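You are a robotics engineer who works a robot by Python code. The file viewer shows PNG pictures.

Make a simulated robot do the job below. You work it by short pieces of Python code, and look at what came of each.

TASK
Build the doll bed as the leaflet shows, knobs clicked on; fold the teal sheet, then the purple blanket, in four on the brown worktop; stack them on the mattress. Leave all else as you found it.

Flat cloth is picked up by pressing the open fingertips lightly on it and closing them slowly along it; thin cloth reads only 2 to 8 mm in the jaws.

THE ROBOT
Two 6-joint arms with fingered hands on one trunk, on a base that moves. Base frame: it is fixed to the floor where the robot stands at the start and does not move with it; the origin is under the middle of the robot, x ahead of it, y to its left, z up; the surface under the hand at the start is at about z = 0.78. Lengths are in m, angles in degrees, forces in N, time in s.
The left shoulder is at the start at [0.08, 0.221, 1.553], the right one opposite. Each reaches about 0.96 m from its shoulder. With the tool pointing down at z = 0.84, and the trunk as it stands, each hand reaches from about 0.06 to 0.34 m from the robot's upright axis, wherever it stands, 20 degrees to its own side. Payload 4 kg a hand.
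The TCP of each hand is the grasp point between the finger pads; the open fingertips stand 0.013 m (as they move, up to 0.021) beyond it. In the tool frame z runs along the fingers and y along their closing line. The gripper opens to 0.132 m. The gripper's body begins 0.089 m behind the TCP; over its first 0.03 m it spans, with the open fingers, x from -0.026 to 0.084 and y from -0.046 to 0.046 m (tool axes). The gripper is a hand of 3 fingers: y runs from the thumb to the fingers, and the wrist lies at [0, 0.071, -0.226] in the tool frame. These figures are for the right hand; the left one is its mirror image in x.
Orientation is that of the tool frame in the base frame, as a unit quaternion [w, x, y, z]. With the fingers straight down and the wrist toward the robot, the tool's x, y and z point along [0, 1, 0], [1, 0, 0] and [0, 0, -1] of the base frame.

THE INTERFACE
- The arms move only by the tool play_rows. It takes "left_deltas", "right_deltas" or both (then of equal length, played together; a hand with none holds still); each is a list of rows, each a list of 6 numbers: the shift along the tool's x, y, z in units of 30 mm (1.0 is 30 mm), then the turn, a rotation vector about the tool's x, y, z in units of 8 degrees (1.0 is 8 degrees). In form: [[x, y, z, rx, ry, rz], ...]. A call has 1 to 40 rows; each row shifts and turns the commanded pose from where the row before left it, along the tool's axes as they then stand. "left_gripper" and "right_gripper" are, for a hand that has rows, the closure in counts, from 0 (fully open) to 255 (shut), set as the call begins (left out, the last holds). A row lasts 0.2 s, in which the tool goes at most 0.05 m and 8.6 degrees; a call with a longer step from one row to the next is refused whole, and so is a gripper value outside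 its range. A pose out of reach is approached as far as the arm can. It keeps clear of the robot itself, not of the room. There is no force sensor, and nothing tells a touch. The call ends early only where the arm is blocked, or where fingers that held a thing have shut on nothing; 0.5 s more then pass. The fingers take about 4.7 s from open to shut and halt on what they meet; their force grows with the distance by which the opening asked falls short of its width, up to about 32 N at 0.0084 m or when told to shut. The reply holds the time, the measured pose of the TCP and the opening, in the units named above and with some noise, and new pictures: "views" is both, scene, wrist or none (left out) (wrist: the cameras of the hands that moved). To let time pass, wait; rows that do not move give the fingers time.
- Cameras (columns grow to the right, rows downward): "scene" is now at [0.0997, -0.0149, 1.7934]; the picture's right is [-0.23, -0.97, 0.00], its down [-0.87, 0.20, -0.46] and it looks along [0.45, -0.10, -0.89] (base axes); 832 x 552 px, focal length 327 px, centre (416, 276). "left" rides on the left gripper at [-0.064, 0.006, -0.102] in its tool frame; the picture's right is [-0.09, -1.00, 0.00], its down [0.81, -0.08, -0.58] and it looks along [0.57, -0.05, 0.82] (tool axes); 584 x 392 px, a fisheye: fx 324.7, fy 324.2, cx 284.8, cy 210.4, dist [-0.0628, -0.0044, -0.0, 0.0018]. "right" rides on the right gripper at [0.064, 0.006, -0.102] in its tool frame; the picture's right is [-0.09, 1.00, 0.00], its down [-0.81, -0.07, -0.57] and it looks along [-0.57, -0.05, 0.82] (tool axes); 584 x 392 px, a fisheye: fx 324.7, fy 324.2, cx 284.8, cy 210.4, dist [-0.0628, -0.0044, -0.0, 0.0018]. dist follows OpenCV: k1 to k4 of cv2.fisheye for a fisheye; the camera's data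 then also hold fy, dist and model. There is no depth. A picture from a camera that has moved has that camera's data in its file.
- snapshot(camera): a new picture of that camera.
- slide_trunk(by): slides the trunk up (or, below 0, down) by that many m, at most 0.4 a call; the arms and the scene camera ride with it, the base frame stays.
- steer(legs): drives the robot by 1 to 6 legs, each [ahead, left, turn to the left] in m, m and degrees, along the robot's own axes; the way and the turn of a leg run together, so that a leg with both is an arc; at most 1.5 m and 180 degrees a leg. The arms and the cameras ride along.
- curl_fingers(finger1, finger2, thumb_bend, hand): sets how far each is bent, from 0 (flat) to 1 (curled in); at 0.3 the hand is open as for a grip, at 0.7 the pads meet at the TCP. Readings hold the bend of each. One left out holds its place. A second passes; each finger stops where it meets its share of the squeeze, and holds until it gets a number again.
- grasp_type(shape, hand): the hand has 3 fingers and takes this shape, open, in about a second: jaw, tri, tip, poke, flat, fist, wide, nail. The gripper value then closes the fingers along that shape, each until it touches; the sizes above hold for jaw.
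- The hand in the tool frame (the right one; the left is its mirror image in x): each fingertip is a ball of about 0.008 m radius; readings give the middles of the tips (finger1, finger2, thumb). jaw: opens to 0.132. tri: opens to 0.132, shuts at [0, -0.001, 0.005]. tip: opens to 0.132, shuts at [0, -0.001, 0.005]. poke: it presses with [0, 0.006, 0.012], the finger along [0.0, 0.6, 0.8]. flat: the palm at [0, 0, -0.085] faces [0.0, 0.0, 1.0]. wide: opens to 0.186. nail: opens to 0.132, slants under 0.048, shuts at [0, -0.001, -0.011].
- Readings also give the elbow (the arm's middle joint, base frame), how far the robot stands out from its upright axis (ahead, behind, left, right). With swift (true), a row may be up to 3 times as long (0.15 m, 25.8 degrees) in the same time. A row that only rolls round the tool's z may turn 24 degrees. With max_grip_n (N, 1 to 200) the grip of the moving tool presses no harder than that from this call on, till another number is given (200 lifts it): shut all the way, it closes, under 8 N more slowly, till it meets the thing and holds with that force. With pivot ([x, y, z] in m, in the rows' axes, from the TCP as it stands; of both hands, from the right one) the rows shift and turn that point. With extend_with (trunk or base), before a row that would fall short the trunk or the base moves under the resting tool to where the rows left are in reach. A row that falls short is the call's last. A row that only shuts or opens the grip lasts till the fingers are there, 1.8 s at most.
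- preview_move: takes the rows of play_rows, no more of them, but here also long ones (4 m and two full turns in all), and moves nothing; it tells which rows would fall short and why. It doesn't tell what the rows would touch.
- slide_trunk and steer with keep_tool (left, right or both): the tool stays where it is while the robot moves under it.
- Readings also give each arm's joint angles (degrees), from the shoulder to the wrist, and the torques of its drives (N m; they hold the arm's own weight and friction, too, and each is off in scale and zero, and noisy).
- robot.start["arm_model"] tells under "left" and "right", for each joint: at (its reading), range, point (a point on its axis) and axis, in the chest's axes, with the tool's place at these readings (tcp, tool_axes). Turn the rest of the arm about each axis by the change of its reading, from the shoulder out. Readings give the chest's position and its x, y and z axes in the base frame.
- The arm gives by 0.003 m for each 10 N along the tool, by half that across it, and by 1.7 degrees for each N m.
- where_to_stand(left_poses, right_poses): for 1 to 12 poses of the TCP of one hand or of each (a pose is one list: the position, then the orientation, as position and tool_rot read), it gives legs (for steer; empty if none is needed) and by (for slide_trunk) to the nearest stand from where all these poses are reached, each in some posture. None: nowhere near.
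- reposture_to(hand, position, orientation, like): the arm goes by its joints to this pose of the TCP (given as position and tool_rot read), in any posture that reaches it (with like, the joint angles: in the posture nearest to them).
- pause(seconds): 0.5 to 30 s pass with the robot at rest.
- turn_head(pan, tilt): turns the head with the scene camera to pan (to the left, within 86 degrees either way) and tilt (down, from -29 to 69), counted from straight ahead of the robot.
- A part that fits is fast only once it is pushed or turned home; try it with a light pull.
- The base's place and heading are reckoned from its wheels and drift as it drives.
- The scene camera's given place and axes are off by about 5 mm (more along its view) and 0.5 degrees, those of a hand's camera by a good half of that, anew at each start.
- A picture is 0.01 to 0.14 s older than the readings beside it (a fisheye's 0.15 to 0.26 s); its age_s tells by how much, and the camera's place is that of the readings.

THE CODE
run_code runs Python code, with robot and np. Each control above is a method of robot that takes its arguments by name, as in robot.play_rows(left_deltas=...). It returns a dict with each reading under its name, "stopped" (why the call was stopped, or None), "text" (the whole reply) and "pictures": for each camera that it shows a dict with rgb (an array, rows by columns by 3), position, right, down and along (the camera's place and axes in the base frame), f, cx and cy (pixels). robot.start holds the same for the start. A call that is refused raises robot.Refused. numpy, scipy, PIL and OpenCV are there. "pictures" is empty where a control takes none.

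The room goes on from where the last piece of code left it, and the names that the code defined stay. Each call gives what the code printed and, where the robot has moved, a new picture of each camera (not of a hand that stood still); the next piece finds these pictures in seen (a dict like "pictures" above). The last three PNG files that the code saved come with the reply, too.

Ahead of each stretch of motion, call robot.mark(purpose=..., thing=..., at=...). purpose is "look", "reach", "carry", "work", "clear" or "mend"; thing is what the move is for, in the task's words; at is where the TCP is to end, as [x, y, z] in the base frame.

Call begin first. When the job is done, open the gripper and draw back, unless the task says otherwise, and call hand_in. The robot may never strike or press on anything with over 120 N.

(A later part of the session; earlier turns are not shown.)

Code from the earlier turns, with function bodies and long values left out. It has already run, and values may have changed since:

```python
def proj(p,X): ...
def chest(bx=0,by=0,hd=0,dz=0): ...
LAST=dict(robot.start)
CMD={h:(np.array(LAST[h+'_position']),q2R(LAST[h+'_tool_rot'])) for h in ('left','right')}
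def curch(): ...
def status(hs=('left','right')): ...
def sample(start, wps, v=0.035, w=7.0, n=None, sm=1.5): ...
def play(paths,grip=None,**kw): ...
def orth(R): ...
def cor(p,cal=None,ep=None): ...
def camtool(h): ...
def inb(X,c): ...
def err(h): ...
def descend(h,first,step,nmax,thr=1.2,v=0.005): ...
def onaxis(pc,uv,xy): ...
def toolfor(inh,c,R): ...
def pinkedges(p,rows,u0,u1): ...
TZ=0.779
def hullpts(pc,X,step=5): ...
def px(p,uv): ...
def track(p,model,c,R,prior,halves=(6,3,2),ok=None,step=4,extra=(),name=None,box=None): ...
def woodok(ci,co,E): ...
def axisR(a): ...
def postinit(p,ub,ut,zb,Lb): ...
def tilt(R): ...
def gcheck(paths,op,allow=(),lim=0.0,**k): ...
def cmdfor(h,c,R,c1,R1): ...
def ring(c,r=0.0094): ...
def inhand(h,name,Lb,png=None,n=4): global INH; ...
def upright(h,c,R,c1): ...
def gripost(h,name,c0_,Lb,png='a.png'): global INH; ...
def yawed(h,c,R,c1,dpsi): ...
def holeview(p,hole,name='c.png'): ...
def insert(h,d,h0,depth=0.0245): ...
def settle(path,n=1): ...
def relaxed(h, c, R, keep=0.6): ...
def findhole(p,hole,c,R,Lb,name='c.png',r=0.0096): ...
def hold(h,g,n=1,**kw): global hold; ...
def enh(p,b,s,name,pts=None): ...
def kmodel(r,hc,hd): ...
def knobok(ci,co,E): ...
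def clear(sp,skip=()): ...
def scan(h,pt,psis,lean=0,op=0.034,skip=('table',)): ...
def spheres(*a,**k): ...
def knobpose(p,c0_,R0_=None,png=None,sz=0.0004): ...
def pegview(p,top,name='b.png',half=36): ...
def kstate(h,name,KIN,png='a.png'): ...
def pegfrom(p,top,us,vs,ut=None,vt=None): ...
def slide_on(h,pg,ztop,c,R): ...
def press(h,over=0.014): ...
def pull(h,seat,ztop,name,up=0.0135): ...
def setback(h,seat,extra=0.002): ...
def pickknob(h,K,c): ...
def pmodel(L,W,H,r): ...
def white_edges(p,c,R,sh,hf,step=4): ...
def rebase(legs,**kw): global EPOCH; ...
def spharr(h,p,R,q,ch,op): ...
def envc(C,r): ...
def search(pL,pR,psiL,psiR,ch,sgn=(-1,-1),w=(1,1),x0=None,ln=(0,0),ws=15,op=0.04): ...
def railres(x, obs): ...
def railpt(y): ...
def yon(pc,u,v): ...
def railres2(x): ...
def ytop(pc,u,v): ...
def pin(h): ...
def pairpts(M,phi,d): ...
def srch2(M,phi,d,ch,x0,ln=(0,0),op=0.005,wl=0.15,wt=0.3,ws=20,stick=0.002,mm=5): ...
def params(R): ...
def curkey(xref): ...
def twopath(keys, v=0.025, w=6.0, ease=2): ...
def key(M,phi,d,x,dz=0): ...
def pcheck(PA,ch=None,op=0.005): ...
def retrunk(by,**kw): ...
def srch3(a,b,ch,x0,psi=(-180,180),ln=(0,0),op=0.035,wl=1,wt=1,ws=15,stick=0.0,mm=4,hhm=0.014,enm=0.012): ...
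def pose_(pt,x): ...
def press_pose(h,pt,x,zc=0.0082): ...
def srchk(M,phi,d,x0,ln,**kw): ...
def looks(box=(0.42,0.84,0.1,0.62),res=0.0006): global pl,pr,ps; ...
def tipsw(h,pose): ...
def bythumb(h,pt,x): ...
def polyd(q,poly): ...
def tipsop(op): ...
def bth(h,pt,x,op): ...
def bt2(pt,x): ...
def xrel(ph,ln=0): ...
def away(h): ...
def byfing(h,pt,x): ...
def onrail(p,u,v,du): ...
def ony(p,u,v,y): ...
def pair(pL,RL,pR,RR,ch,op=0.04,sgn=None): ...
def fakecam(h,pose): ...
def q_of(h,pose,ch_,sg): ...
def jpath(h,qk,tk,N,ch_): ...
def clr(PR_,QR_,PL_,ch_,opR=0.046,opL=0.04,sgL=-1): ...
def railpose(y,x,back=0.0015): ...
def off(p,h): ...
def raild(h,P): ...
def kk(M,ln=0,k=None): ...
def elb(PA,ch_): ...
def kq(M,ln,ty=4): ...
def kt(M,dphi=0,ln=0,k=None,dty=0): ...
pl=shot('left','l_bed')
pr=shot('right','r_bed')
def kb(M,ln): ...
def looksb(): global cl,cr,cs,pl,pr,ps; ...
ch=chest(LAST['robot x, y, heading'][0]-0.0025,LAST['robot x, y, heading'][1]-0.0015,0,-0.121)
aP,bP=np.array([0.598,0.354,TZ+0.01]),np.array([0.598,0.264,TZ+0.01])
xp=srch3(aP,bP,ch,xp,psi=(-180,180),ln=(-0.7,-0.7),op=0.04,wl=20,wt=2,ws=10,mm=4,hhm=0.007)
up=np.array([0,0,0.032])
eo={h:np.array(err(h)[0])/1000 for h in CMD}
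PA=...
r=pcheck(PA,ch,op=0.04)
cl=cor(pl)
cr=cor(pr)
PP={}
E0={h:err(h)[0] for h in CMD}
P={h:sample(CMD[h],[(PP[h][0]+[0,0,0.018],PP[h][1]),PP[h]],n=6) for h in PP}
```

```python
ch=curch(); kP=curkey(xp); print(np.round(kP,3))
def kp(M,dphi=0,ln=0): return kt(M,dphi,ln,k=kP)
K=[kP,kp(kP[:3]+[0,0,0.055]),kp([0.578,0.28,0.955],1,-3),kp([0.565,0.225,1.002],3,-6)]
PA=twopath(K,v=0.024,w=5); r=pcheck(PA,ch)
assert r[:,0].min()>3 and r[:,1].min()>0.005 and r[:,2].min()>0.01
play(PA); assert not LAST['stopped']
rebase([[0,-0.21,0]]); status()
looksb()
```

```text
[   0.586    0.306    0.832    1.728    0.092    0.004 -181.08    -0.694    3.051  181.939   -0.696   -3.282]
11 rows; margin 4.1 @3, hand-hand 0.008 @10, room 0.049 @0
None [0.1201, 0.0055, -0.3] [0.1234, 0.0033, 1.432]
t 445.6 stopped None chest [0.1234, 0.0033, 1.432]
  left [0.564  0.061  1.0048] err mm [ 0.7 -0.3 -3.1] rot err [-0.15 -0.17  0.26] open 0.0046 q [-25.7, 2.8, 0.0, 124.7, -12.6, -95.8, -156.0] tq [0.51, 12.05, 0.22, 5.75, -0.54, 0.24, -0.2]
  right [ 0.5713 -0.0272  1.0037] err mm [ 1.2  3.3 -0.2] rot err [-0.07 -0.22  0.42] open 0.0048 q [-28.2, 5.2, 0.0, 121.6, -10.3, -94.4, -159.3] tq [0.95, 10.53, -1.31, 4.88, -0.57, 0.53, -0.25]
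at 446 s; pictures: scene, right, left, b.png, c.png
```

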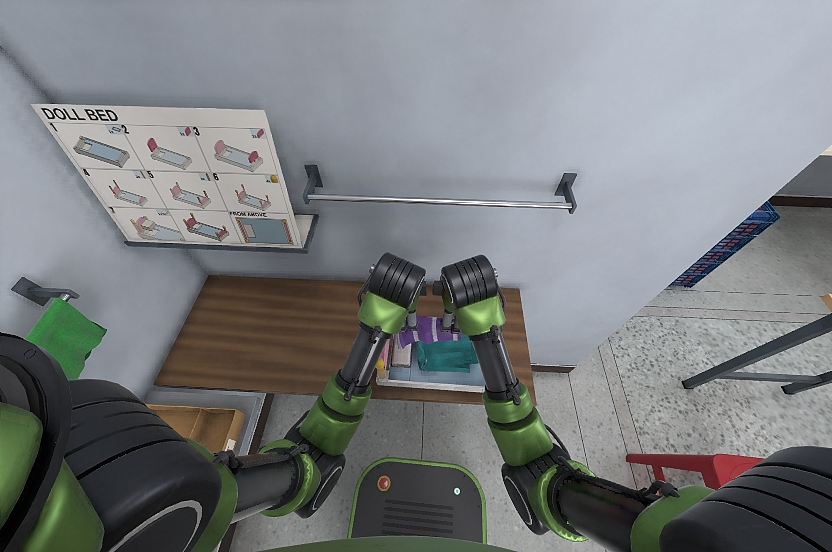

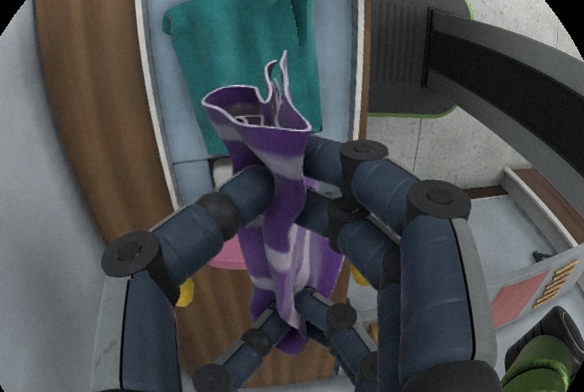

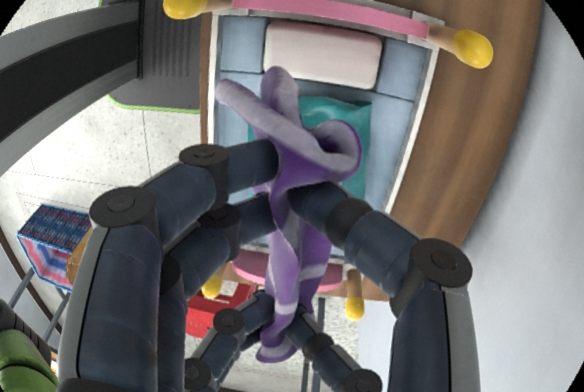

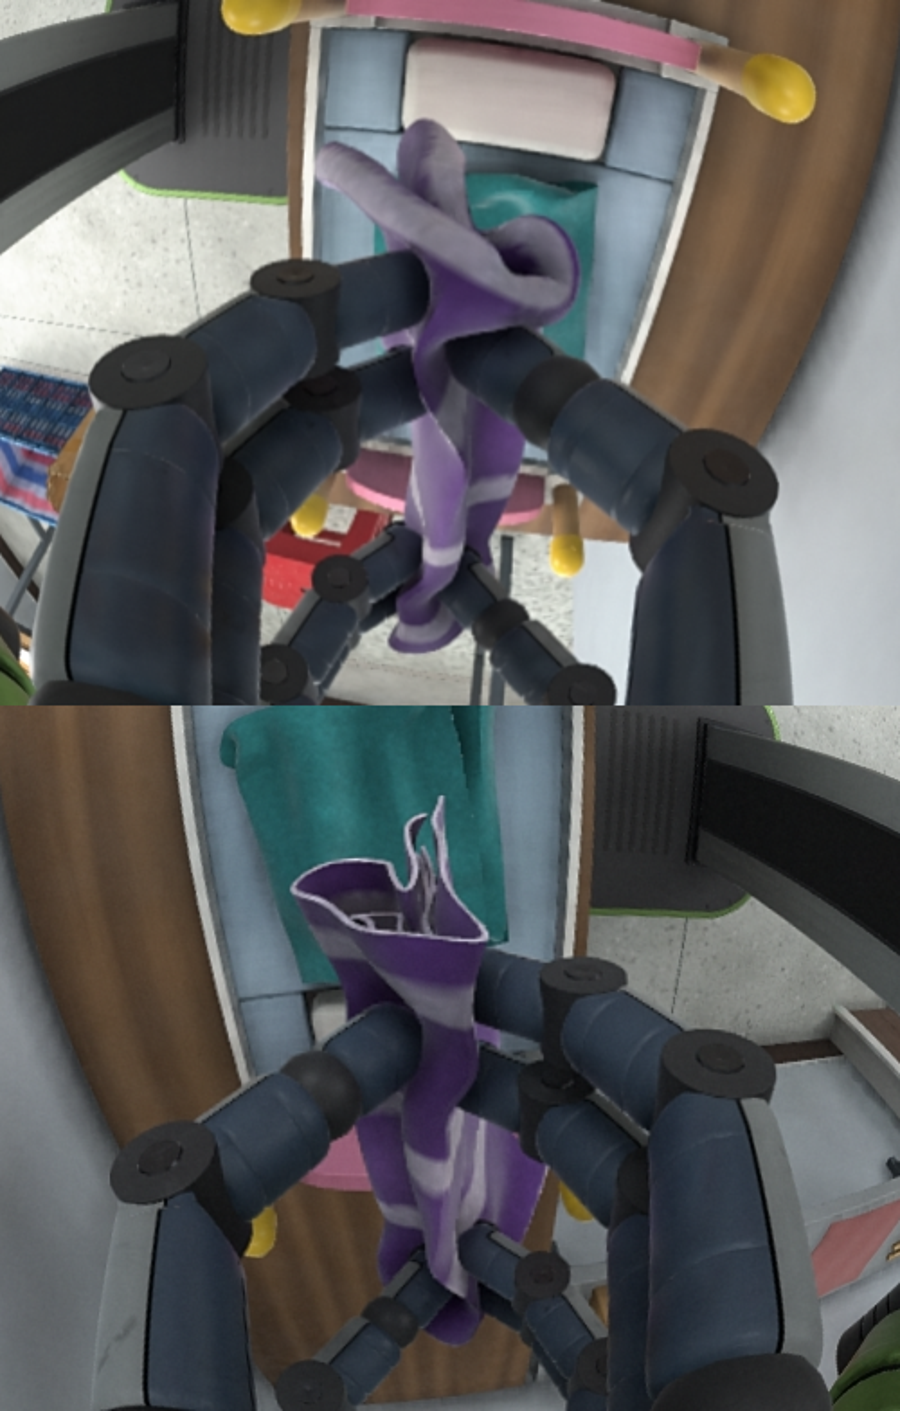

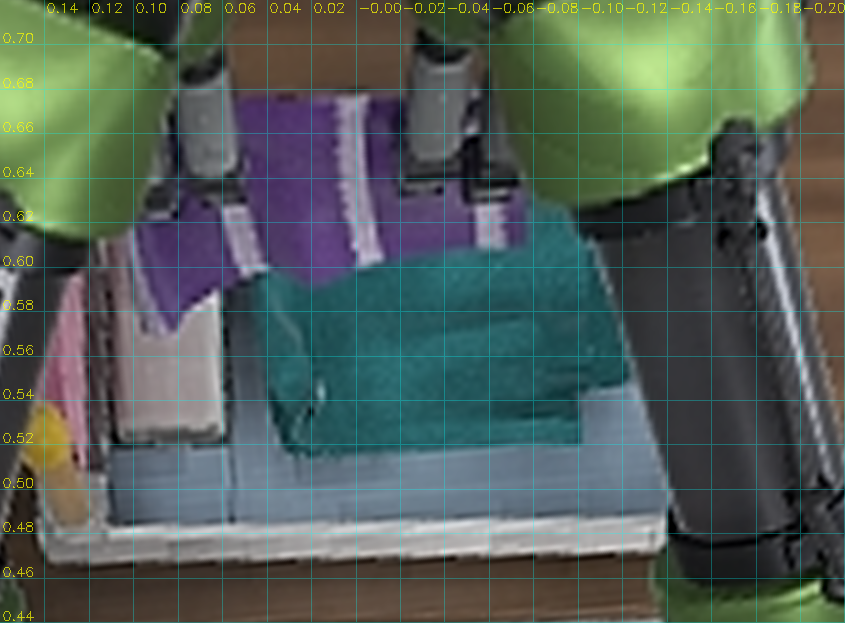

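```python
ch=chest(0.1165,0.004,-0.3,-0.121)
kc=curkey(kP[6:]); yb=-0.037
def kb(M,ln): return kp(M,3.5,ln)
K=[kc,kb([0.50,-0.02,0.965],-14),kb([0.452,yb,0.915],-22),kb([0.448,yb,0.882],-24),kb([0.485,yb,0.874],-23),kb([0.535,yb,0.876],-19)]
PB=twopath(K,v=0.018,w=5); r=pcheck(PB,ch)
assert r[:,0].min()>3 and r[:,1].min()>0.005 and r[:,2].min()>0.01
play({h:settle(PB[h]) for h in PB}); status(); looksb(); print(pin('left'),pin('right'))
```

```text
18 rows; margin 6.7 @17, hand-hand 0.004 @11, room 0.032 @12
Traceback (most recent call last):
  File "code247", line 7, in <module>
    assert r[:,0].min()>3 and r[:,1].min()>0.005 and r[:,2].min()>0.01
           ^^^^^^^^^^^^^^^^^^^^^^^^^^^^^^^^^^^^^^^^^^^^^^^^^^^^^^^^^^^
AssertionError
at 446 s; pictures: none, as the robot has not moved
```

```python
def kb(M,ln,dty=1.0): return kt(M,3.5,ln,k=kP,dty=dty)
K=[kc,kb([0.50,-0.02,0.965],-14),kb([0.452,yb,0.915],-22),kb([0.448,yb,0.882],-24),kb([0.485,yb,0.874],-23),kb([0.535,yb,0.876],-19)]
PB=twopath(K,v=0.018,w=5); r=pcheck(PB,ch)
assert r[:,0].min()>3 and r[:,1].min()>0.005 and r[:,2].min()>0.01
play({h:settle(PB[h]) for h in PB}); status(); looksb(); print(pin('left'),pin('right'))
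```

```text
18 rows; margin 6.7 @17, hand-hand 0.008 @0, room 0.030 @12
t 449.6 stopped None chest [0.1233, 0.005, 1.432]
  left [0.5333 0.0097 0.879 ] err mm [ 1.2  0.6 -2.7] rot err [-0.13  0.11  0.02] open 0.0046 q [-30.4, 2.5, 0.0, 103.3, -8.1, -86.8, -146.0] tq [-0.58, 10.48, -0.34, 6.76, -0.5, 0.17, -0.25]
  right [ 0.5424 -0.0783  0.8771] err mm [ 1.8  4.6 -0.7] rot err [-0.04 -0.09  0.5 ] open 0.0048 q [-19.2, -0.9, 0.0, 106.8, -1.5, -85.2, -164.7] tq [0.21, 9.69, -0.58, 5.8, -0.64, 0.24, -0.22]
[0.5322 0.0111 0.8744] [ 0.5417 -0.0789  0.8724]
at 450 s; pictures: scene, right, left, b.png, c.png
```

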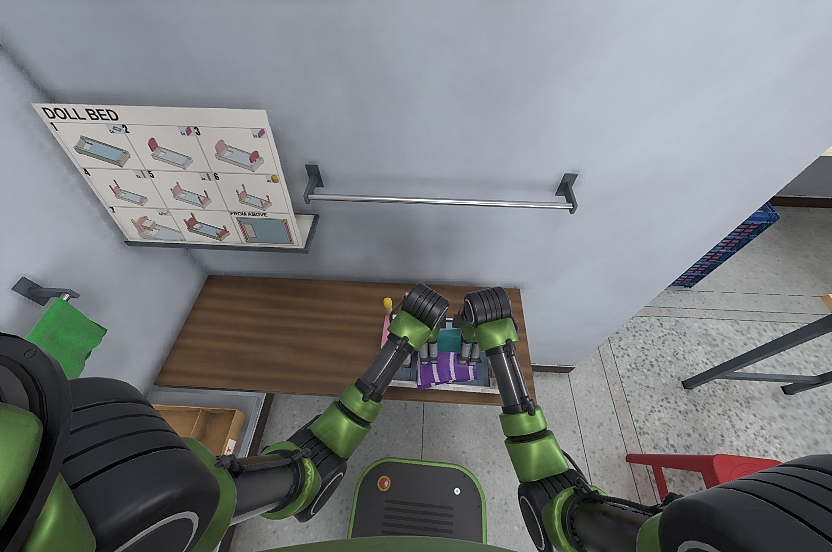

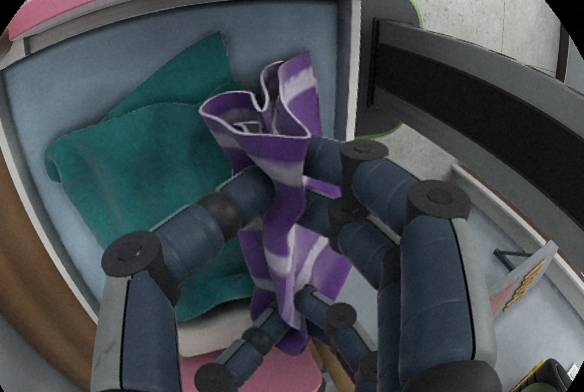

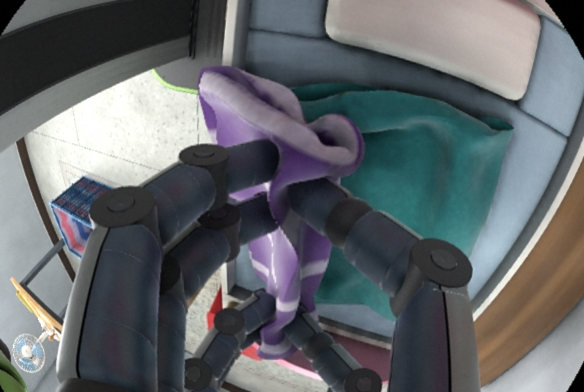

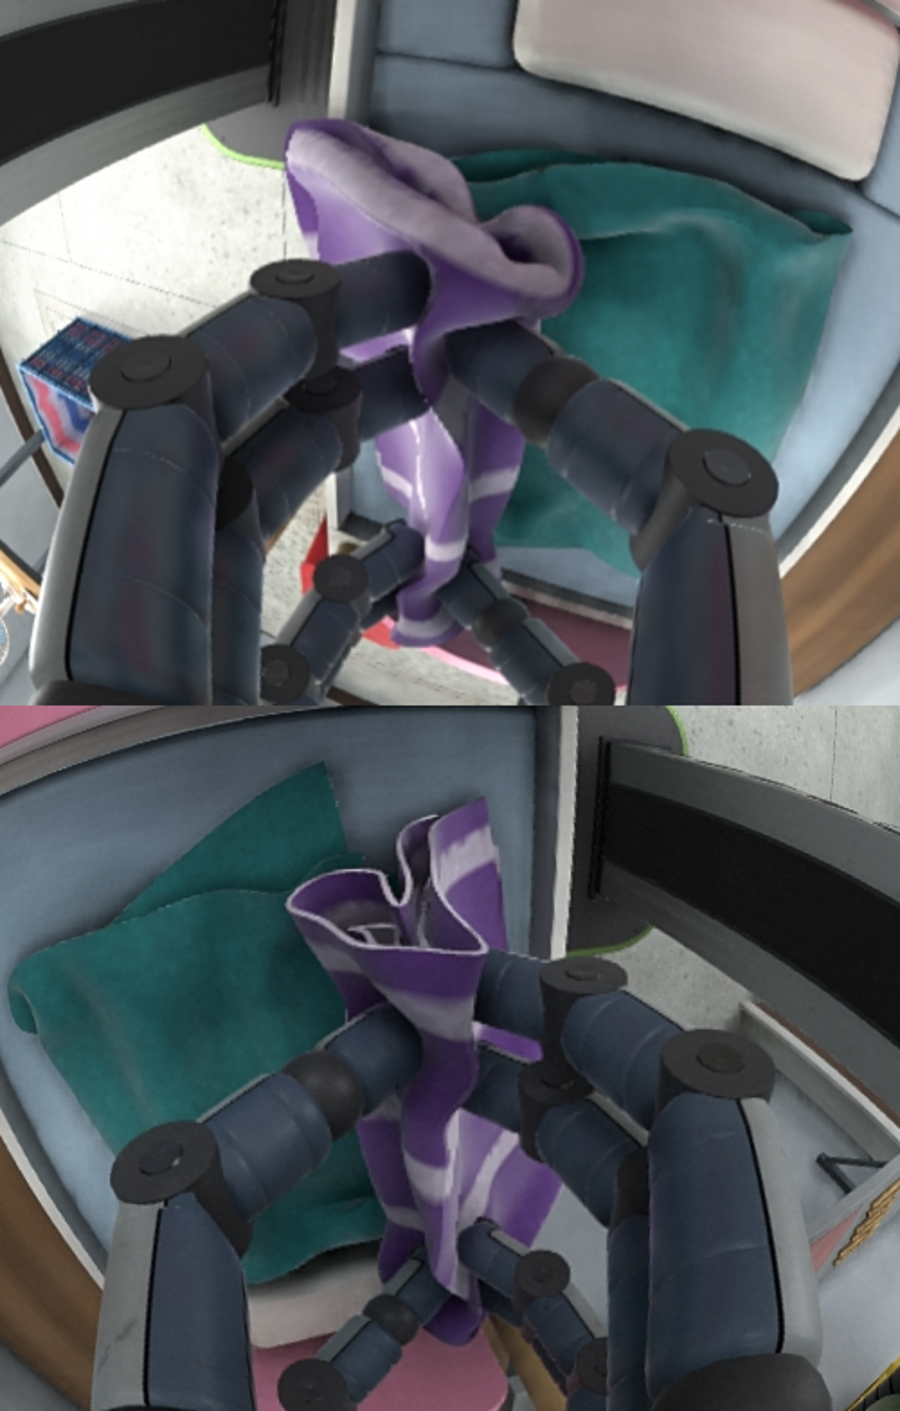

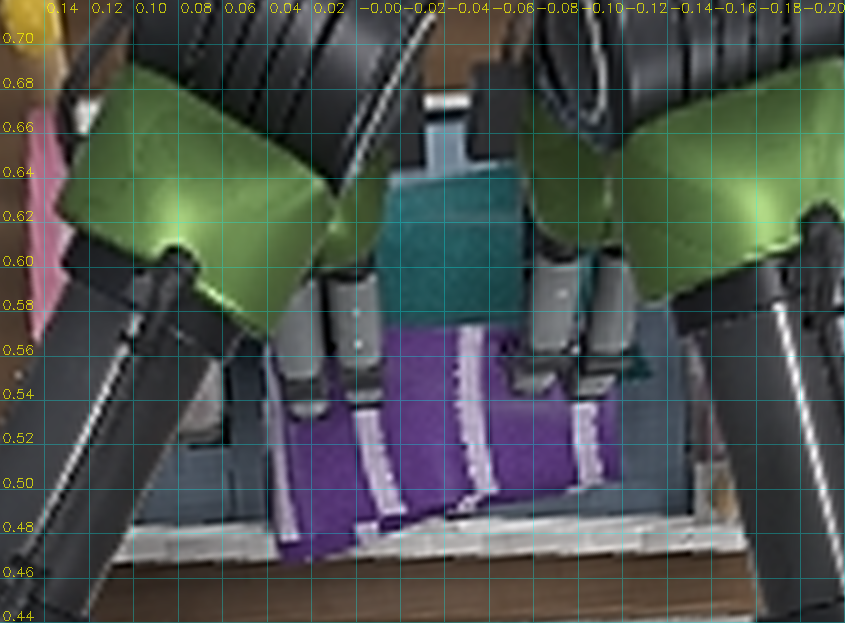

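```python
kc=curkey(kP[6:])
def kb2(M,ln,dph,dty=0.0):
    k=kt(M,dph,ln,k=kP,dty=dty); k[6]+=(3.5-dph)*0.4; k[9]+=(3.5-dph)*0.4; return k
K=[kc,kb2([0.558,yb,0.869],-13,1.5,0.7),kb2([0.573,yb,0.854],-6,0.3,0.3),kb2([0.580,yb,0.840],0,0)]
PB=twopath(K,v=0.009,w=4); r=pcheck(PB,ch)
assert r[:,0].min()>3 and r[:,1].min()>0.005 and r[:,2].min()>0.01
play({h:settle(PB[h]) for h in PB}); status(); looksb()
E0={h:err(h)[0] for h in CMD}
for h in CMD: print(h,E0[h],np.round(tipsw(h,camtool(h)),4).tolist())
```

```text
10 rows; margin 6.8 @0, hand-hand 0.009 @9, room 0.043 @9
t 452.0 stopped None chest [0.1227, 0.005, 1.4321]
  left [0.5802 0.0091 0.844 ] err mm [ 1.5 -0.  -1.9] rot err [-0.03 -0.04  0.07] open 0.0046 q [-33.5, -1.6, 0.0, 100.4, -20.7, -64.7, -141.8] tq [-0.41, 9.31, -0.08, 6.63, -0.34, 0.35, -0.17]
  right [ 0.5834 -0.0784  0.8428] err mm [2.  4.7 0.7] rot err [ 0.15 -0.15  0.32] open 0.0048 q [-20.9, -7.0, 0.0, 105.7, -9.6, -60.0, -159.7] tq [1.03, 5.63, -0.47, 5.62, -0.43, 0.52, -0.19]
left [ 2.   1.7 -3.1] [[0.5709, 0.0227, 0.8378], [0.5763, -0.0014, 0.8385], [0.5908, 0.0113, 0.8398]]
right [ 2.8  4.1 -0.1] [[0.5725, -0.0916, 0.8361], [0.5744, -0.0666, 0.8364], [0.5943, -0.0784, 0.839]]
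at 452 s; pictures: scene, right, left, b.png, c.png
```

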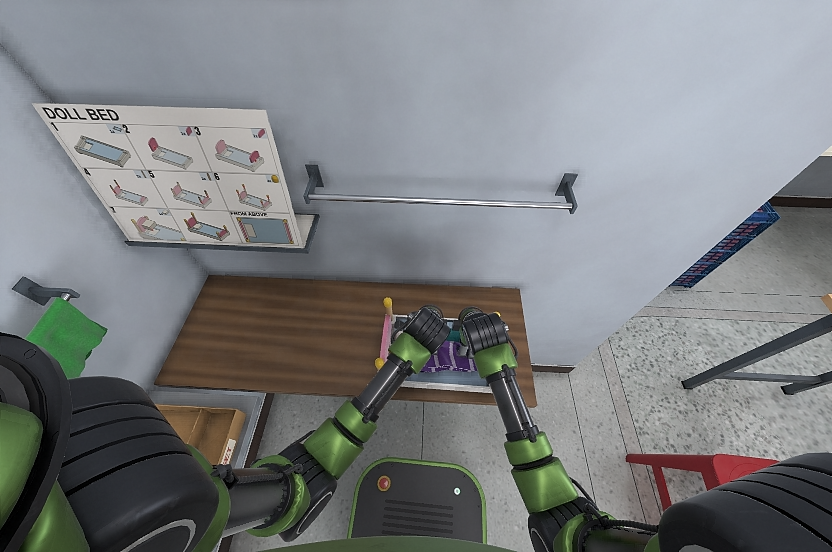

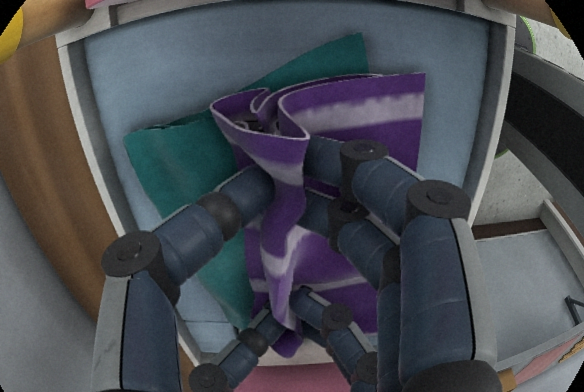

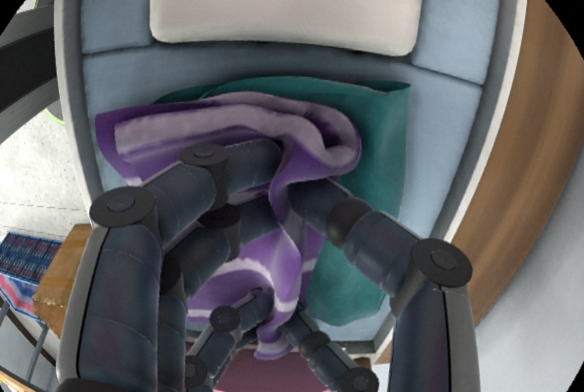

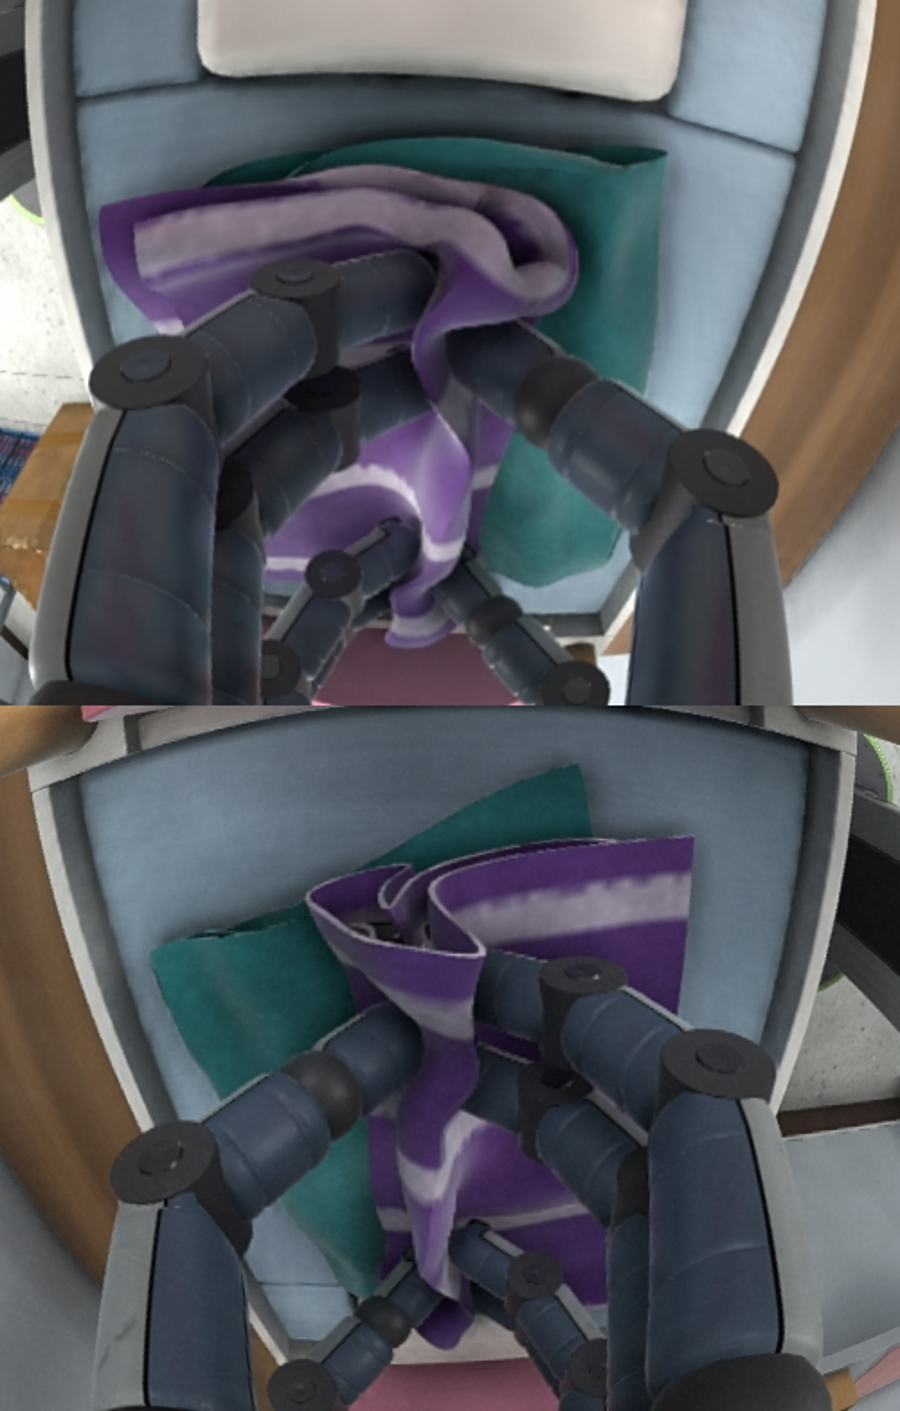

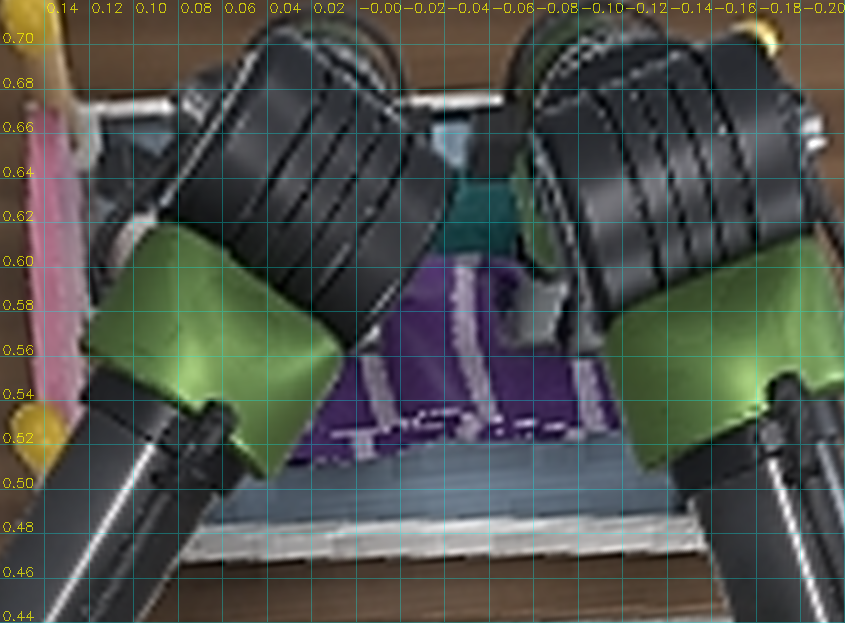

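```python
import inspect
print(E0)
print(CMD)
looksb()
```

```text
{'left': array([ 2. ,  1.7, -3.1]), 'right': array([ 2.8,  4.1, -0.1])}
{'left': (array([0.5787, 0.0091, 0.8459]), array([[ 0.0062, -0.9999, -0.0118],
       [-0.9986, -0.0056, -0.0533],
       [ 0.0532,  0.0121, -0.9985]])), 'right': (array([ 0.5814, -0.0831,  0.8421]), array([[ 0.0575, -0.9982, -0.0154],
       [-0.9967, -0.0582,  0.0564],
       [-0.0572,  0.0121, -0.9983]]))}
at 452 s; pictures: b.png, c.png
```

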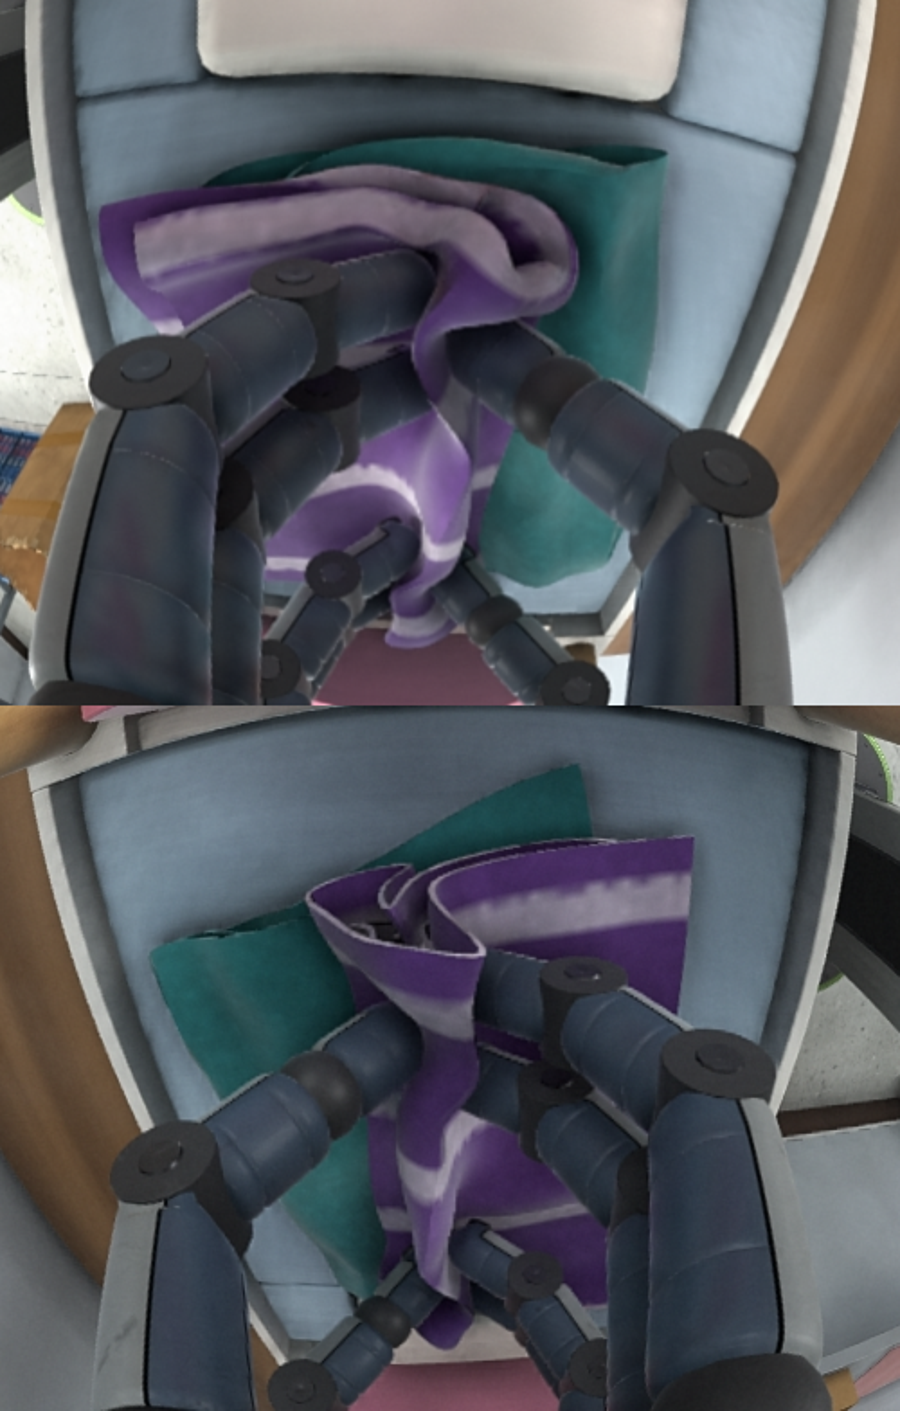

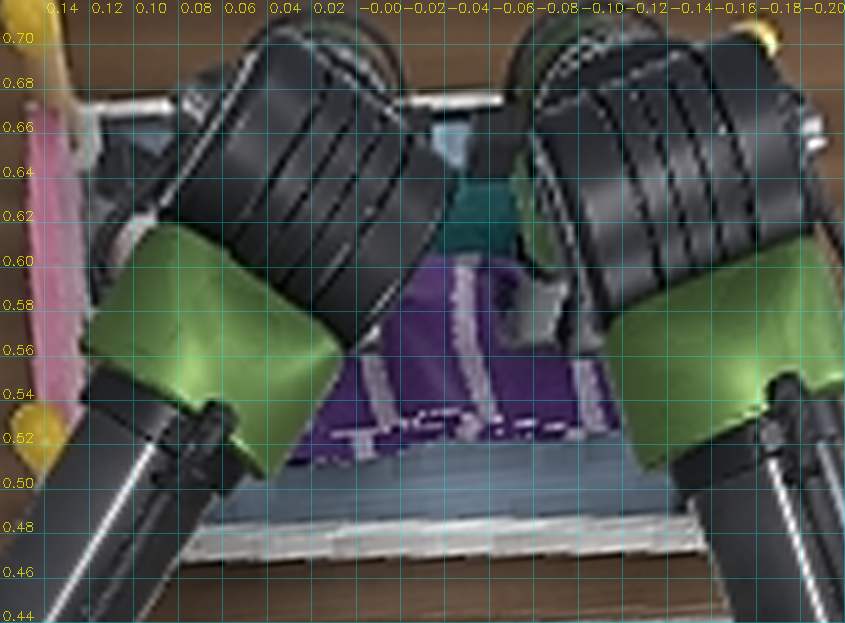

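```python
H2=('left','right')
robot.mark(purpose='carry',thing='purple blanket onto the teal sheet',at=[0.58,-0.037,0.838])
for h in H2: print(h,np.round(tipsw(h,camtool(h)),4),err(h))
dz={'left':0.005,'right':0.005}
P={h:settle(sample(CMD[h],[(CMD[h][0]-[0,0,dz[h]],CMD[h][1])],n=2,sm=0.5)) for h in H2}
pcheck(P,ch)
r=play(P)
for h in H2: print(h,np.round(tipsw(h,camtool(h)),4),err(h)[0]-E0[h],err(h)[1])
status()
```

```text
left [[ 0.5709  0.0227  0.8378]
 [ 0.5763 -0.0014  0.8385]
 [ 0.5908  0.0113  0.8398]] (array([ 2. ,  1.7, -3.1]), array([-0.12, -0.08,  0.08]))
right [[ 0.5725 -0.0916  0.8361]
 [ 0.5744 -0.0666  0.8364]
 [ 0.5943 -0.0784  0.839 ]] (array([ 2.8,  4.1, -0.1]), array([ 0.07, -0.16,  0.39]))
3 rows; margin 11.7 @0, hand-hand 0.009 @1, room 0.039 @1
left [[ 0.5706  0.0227  0.8323]
 [ 0.576  -0.0014  0.833 ]
 [ 0.5905  0.0113  0.8343]] [-0.3  0.  -0.5] [-0.11 -0.07  0.04]
right [[ 0.5724 -0.0914  0.8306]
 [ 0.5743 -0.0664  0.8309]
 [ 0.5943 -0.0782  0.8335]] [ 0.   0.2 -0.5] [ 0.08 -0.16  0.41]
t 452.9 stopped None chest [0.1227, 0.0051, 1.432]
  left [0.58   0.0091 0.8383] err mm [ 1.3 -0.  -2.6] rot err [-0.03 -0.04  0.07] open 0.0046 q [-33.5, -1.7, 0.0, 99.5, -20.9, -63.8, -141.4] tq [-0.72, 9.36, 0.53, 5.79, -0.42, 0.33, -0.16]
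  right [ 0.5834 -0.0782  0.8373] err mm [2.  4.9 0.2] rot err [ 0.15 -0.15  0.32] open 0.0048 q [-20.9, -7.1, 0.0, 104.8, -9.7, -59.1, -159.5] tq [0.39, 5.91, -0.49, 5.38, -0.59, 0.03, -0.28]
at 453 s; pictures: scene, right, left
```

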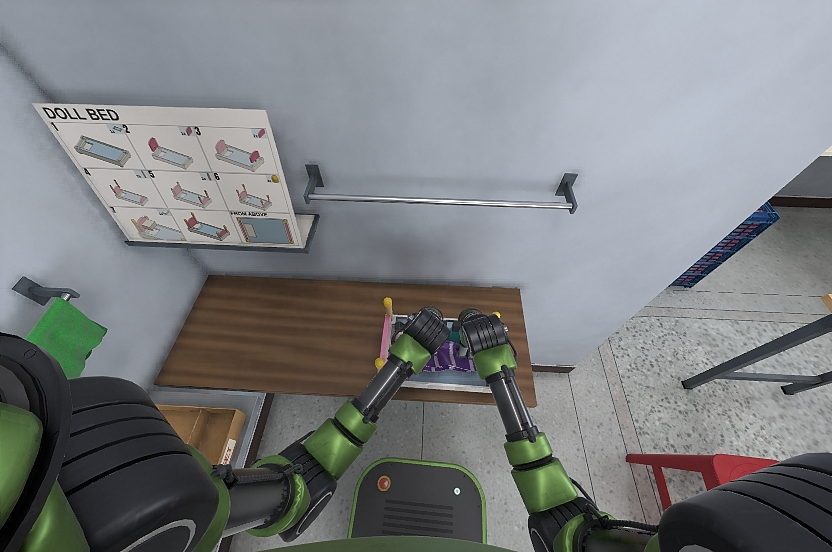

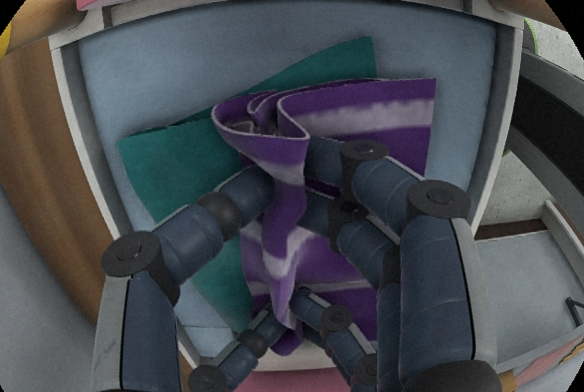

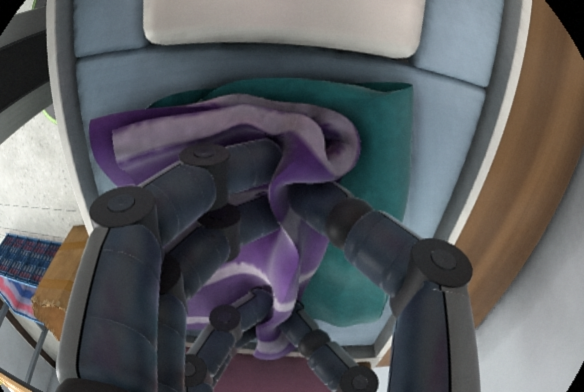

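```python
dz={'left':0.0035,'right':0.0025}
P={h:settle(sample(CMD[h],[(CMD[h][0]-[0,0,dz[h]],CMD[h][1])],n=1,sm=0.3)) for h in H2}
r=play(P)
for h in H2: print(h,np.round(tipsw(h,camtool(h)),4),err(h)[0]-E0[h],err(h)[1])
status()
looksb()
```

```text
left [[ 0.5702  0.0231  0.8295]
 [ 0.5756 -0.001   0.8303]
 [ 0.5901  0.0117  0.8315]] [-0.7  0.4  0.3] [-0.15 -0.11  0.05]
right [[ 0.5724 -0.0912  0.8296]
 [ 0.5742 -0.0662  0.8299]
 [ 0.5942 -0.078   0.8325]] [-0.1  0.4  1. ] [ 0.11 -0.23  0.42]
t 453.5 stopped None chest [0.1224, 0.0051, 1.4321]
  left [0.5795 0.0094 0.8356] err mm [ 0.8  0.3 -1.8] rot err [-0.19 -0.2   0.07] open 0.0046 q [-33.5, -1.8, 0.0, 99.1, -21.0, -63.3, -141.2] tq [1.23, 8.19, -0.49, 5.27, -0.51, 0.15, -0.2]
  right [ 0.5833 -0.078   0.8363] err mm [1.9 5.1 1.7] rot err [ 0.15 -0.31  0.32] open 0.0048 q [-21.0, -7.1, 0.0, 104.6, -9.7, -58.9, -159.4] tq [0.8, 5.68, -0.94, 4.9, -0.71, 0.2, -0.39]
at 454 s; pictures: scene, b.png, c.png
```

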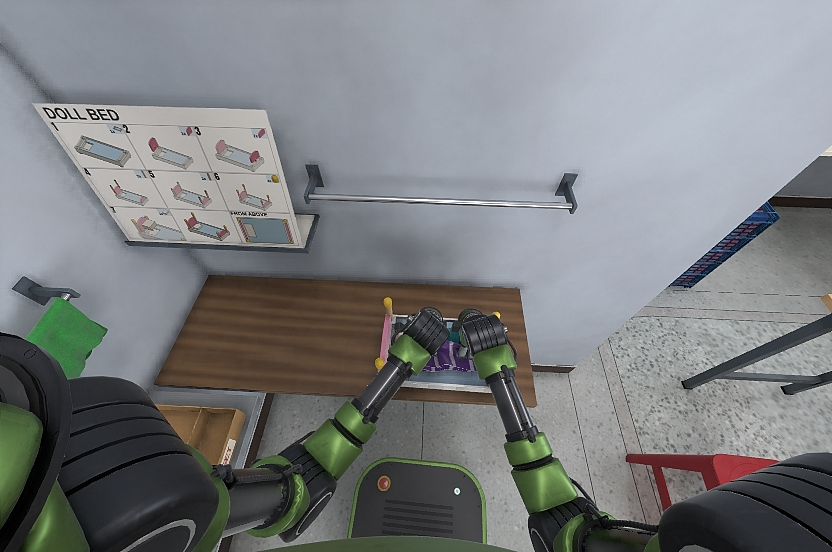

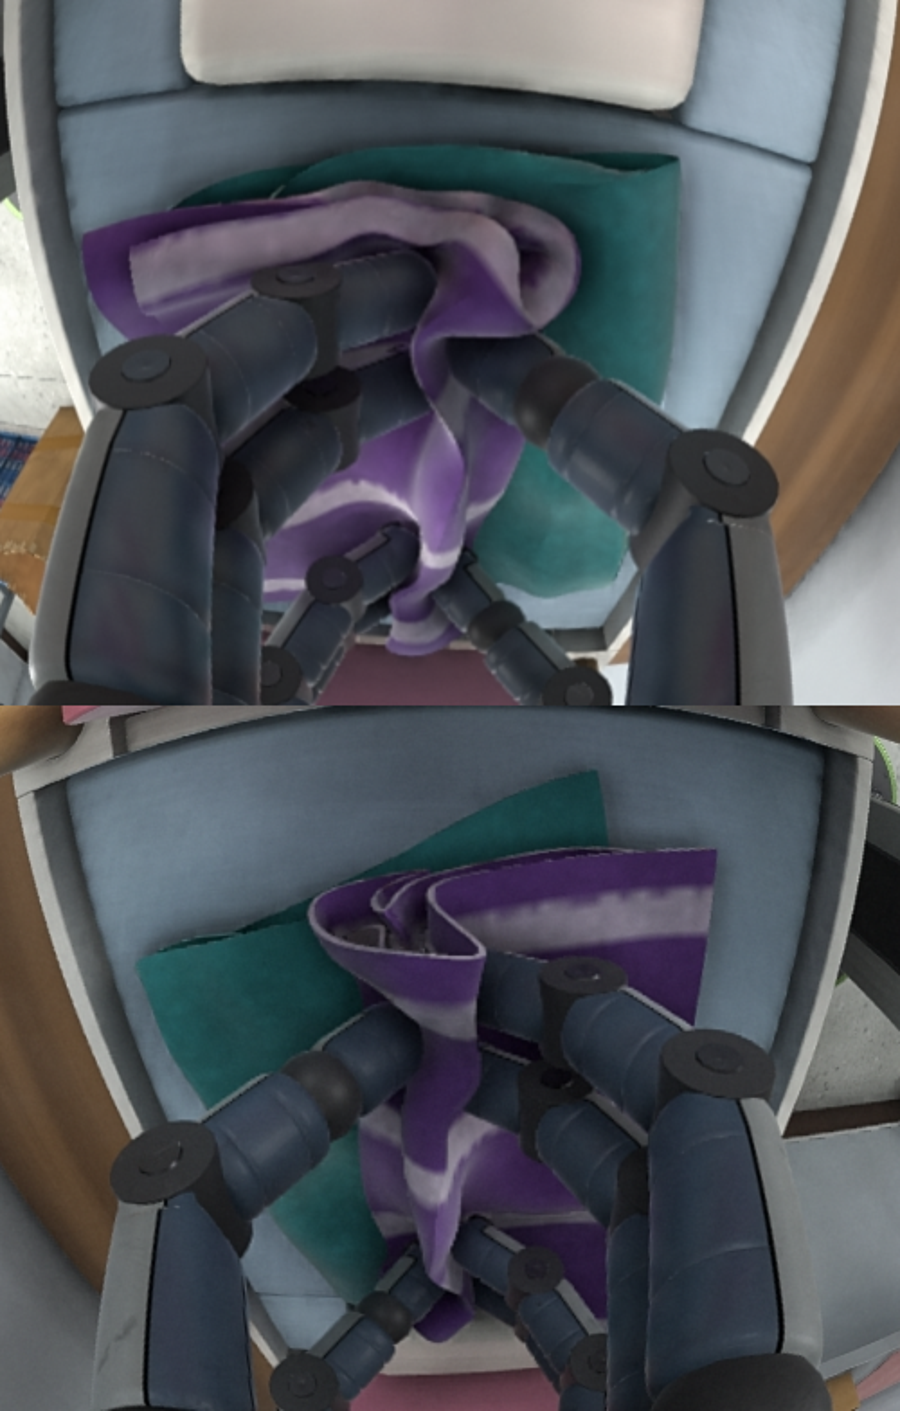

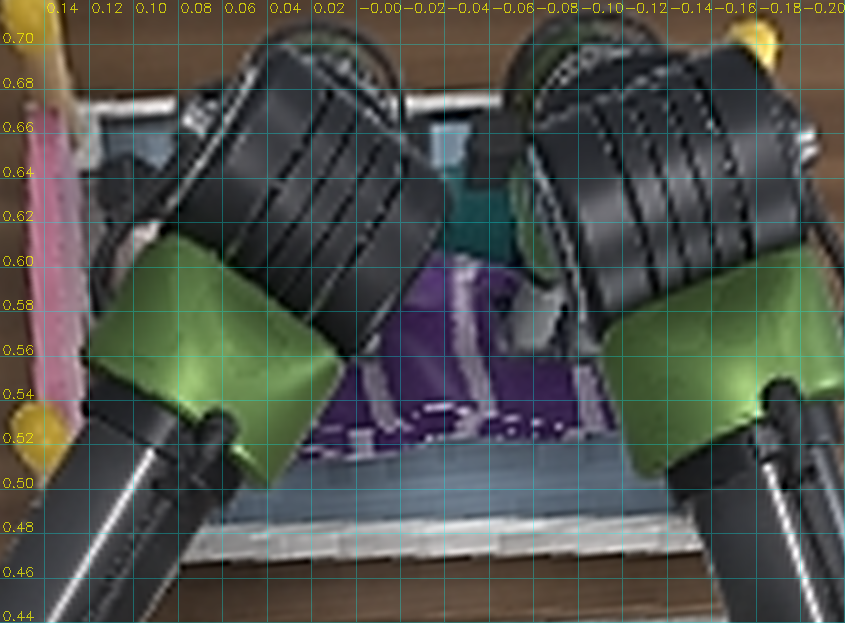

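```python
robot.mark(purpose='carry',thing='purple blanket: lay it out flat on the teal sheet',at=[0.602,-0.035,0.836])
P={}
for h in H2:
    p0,R0=CMD[h]; a_=away(h)
    fr=[0.04,0.16,0.29,0.42,0.55,0.68,0.81,0.93,1.0]
    P[h]=[(p0+a_*0.020*f_+np.array([0,0,-0.0008*f_]),R0) for f_ in fr]
pcheck(P,ch,op=0.046)
r=play(P,grip={'left':164,'right':164})
for h in H2: print(h,np.round(tipsw(h,camtool(h)),4),err(h)[0]-E0[h],err(h)[1])
status()
looksb()
```

```text
9 rows; margin 10.8 @8, hand-hand 0.008 @8, room 0.036 @8
left [[ 0.5694  0.0238  0.827 ]
 [ 0.5691 -0.0009  0.8289]
 [ 0.6333  0.0116  0.8288]] [-0.7  0.8 -0.4] [-0.06  0.02  0.09]
right [[ 0.5751 -0.0904  0.8277]
 [ 0.5717 -0.0686  0.8296]
 [ 0.6374 -0.0757  0.8289]] [ 0.2 -0.2 -0.4] [ 0.01 -0.07  0.36]
t 456.6 stopped None chest [0.1228, 0.005, 1.432]
  left [0.5996 0.0099 0.8341] err mm [ 0.9  0.7 -2.5] rot err [-0.03 -0.04  0.07] open 0.0464 q [-31.8, 0.8, 0.0, 96.1, -20.1, -62.4, -142.8] tq [-0.98, 10.73, 0.52, 6.21, -0.22, 0.55, -0.05]
  right [ 0.6036 -0.0775  0.8342] err mm [2.2 4.5 0.4] rot err [ 0.07 -0.07  0.33] open 0.0468 q [-19.9, -4.1, 0.0, 101.3, -9.1, -58.6, -160.5] tq [0.17, 8.84, -0.33, 5.48, -0.29, 0.91, -0.08]
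at 457 s; pictures: scene, right, left, b.png, c.png
```

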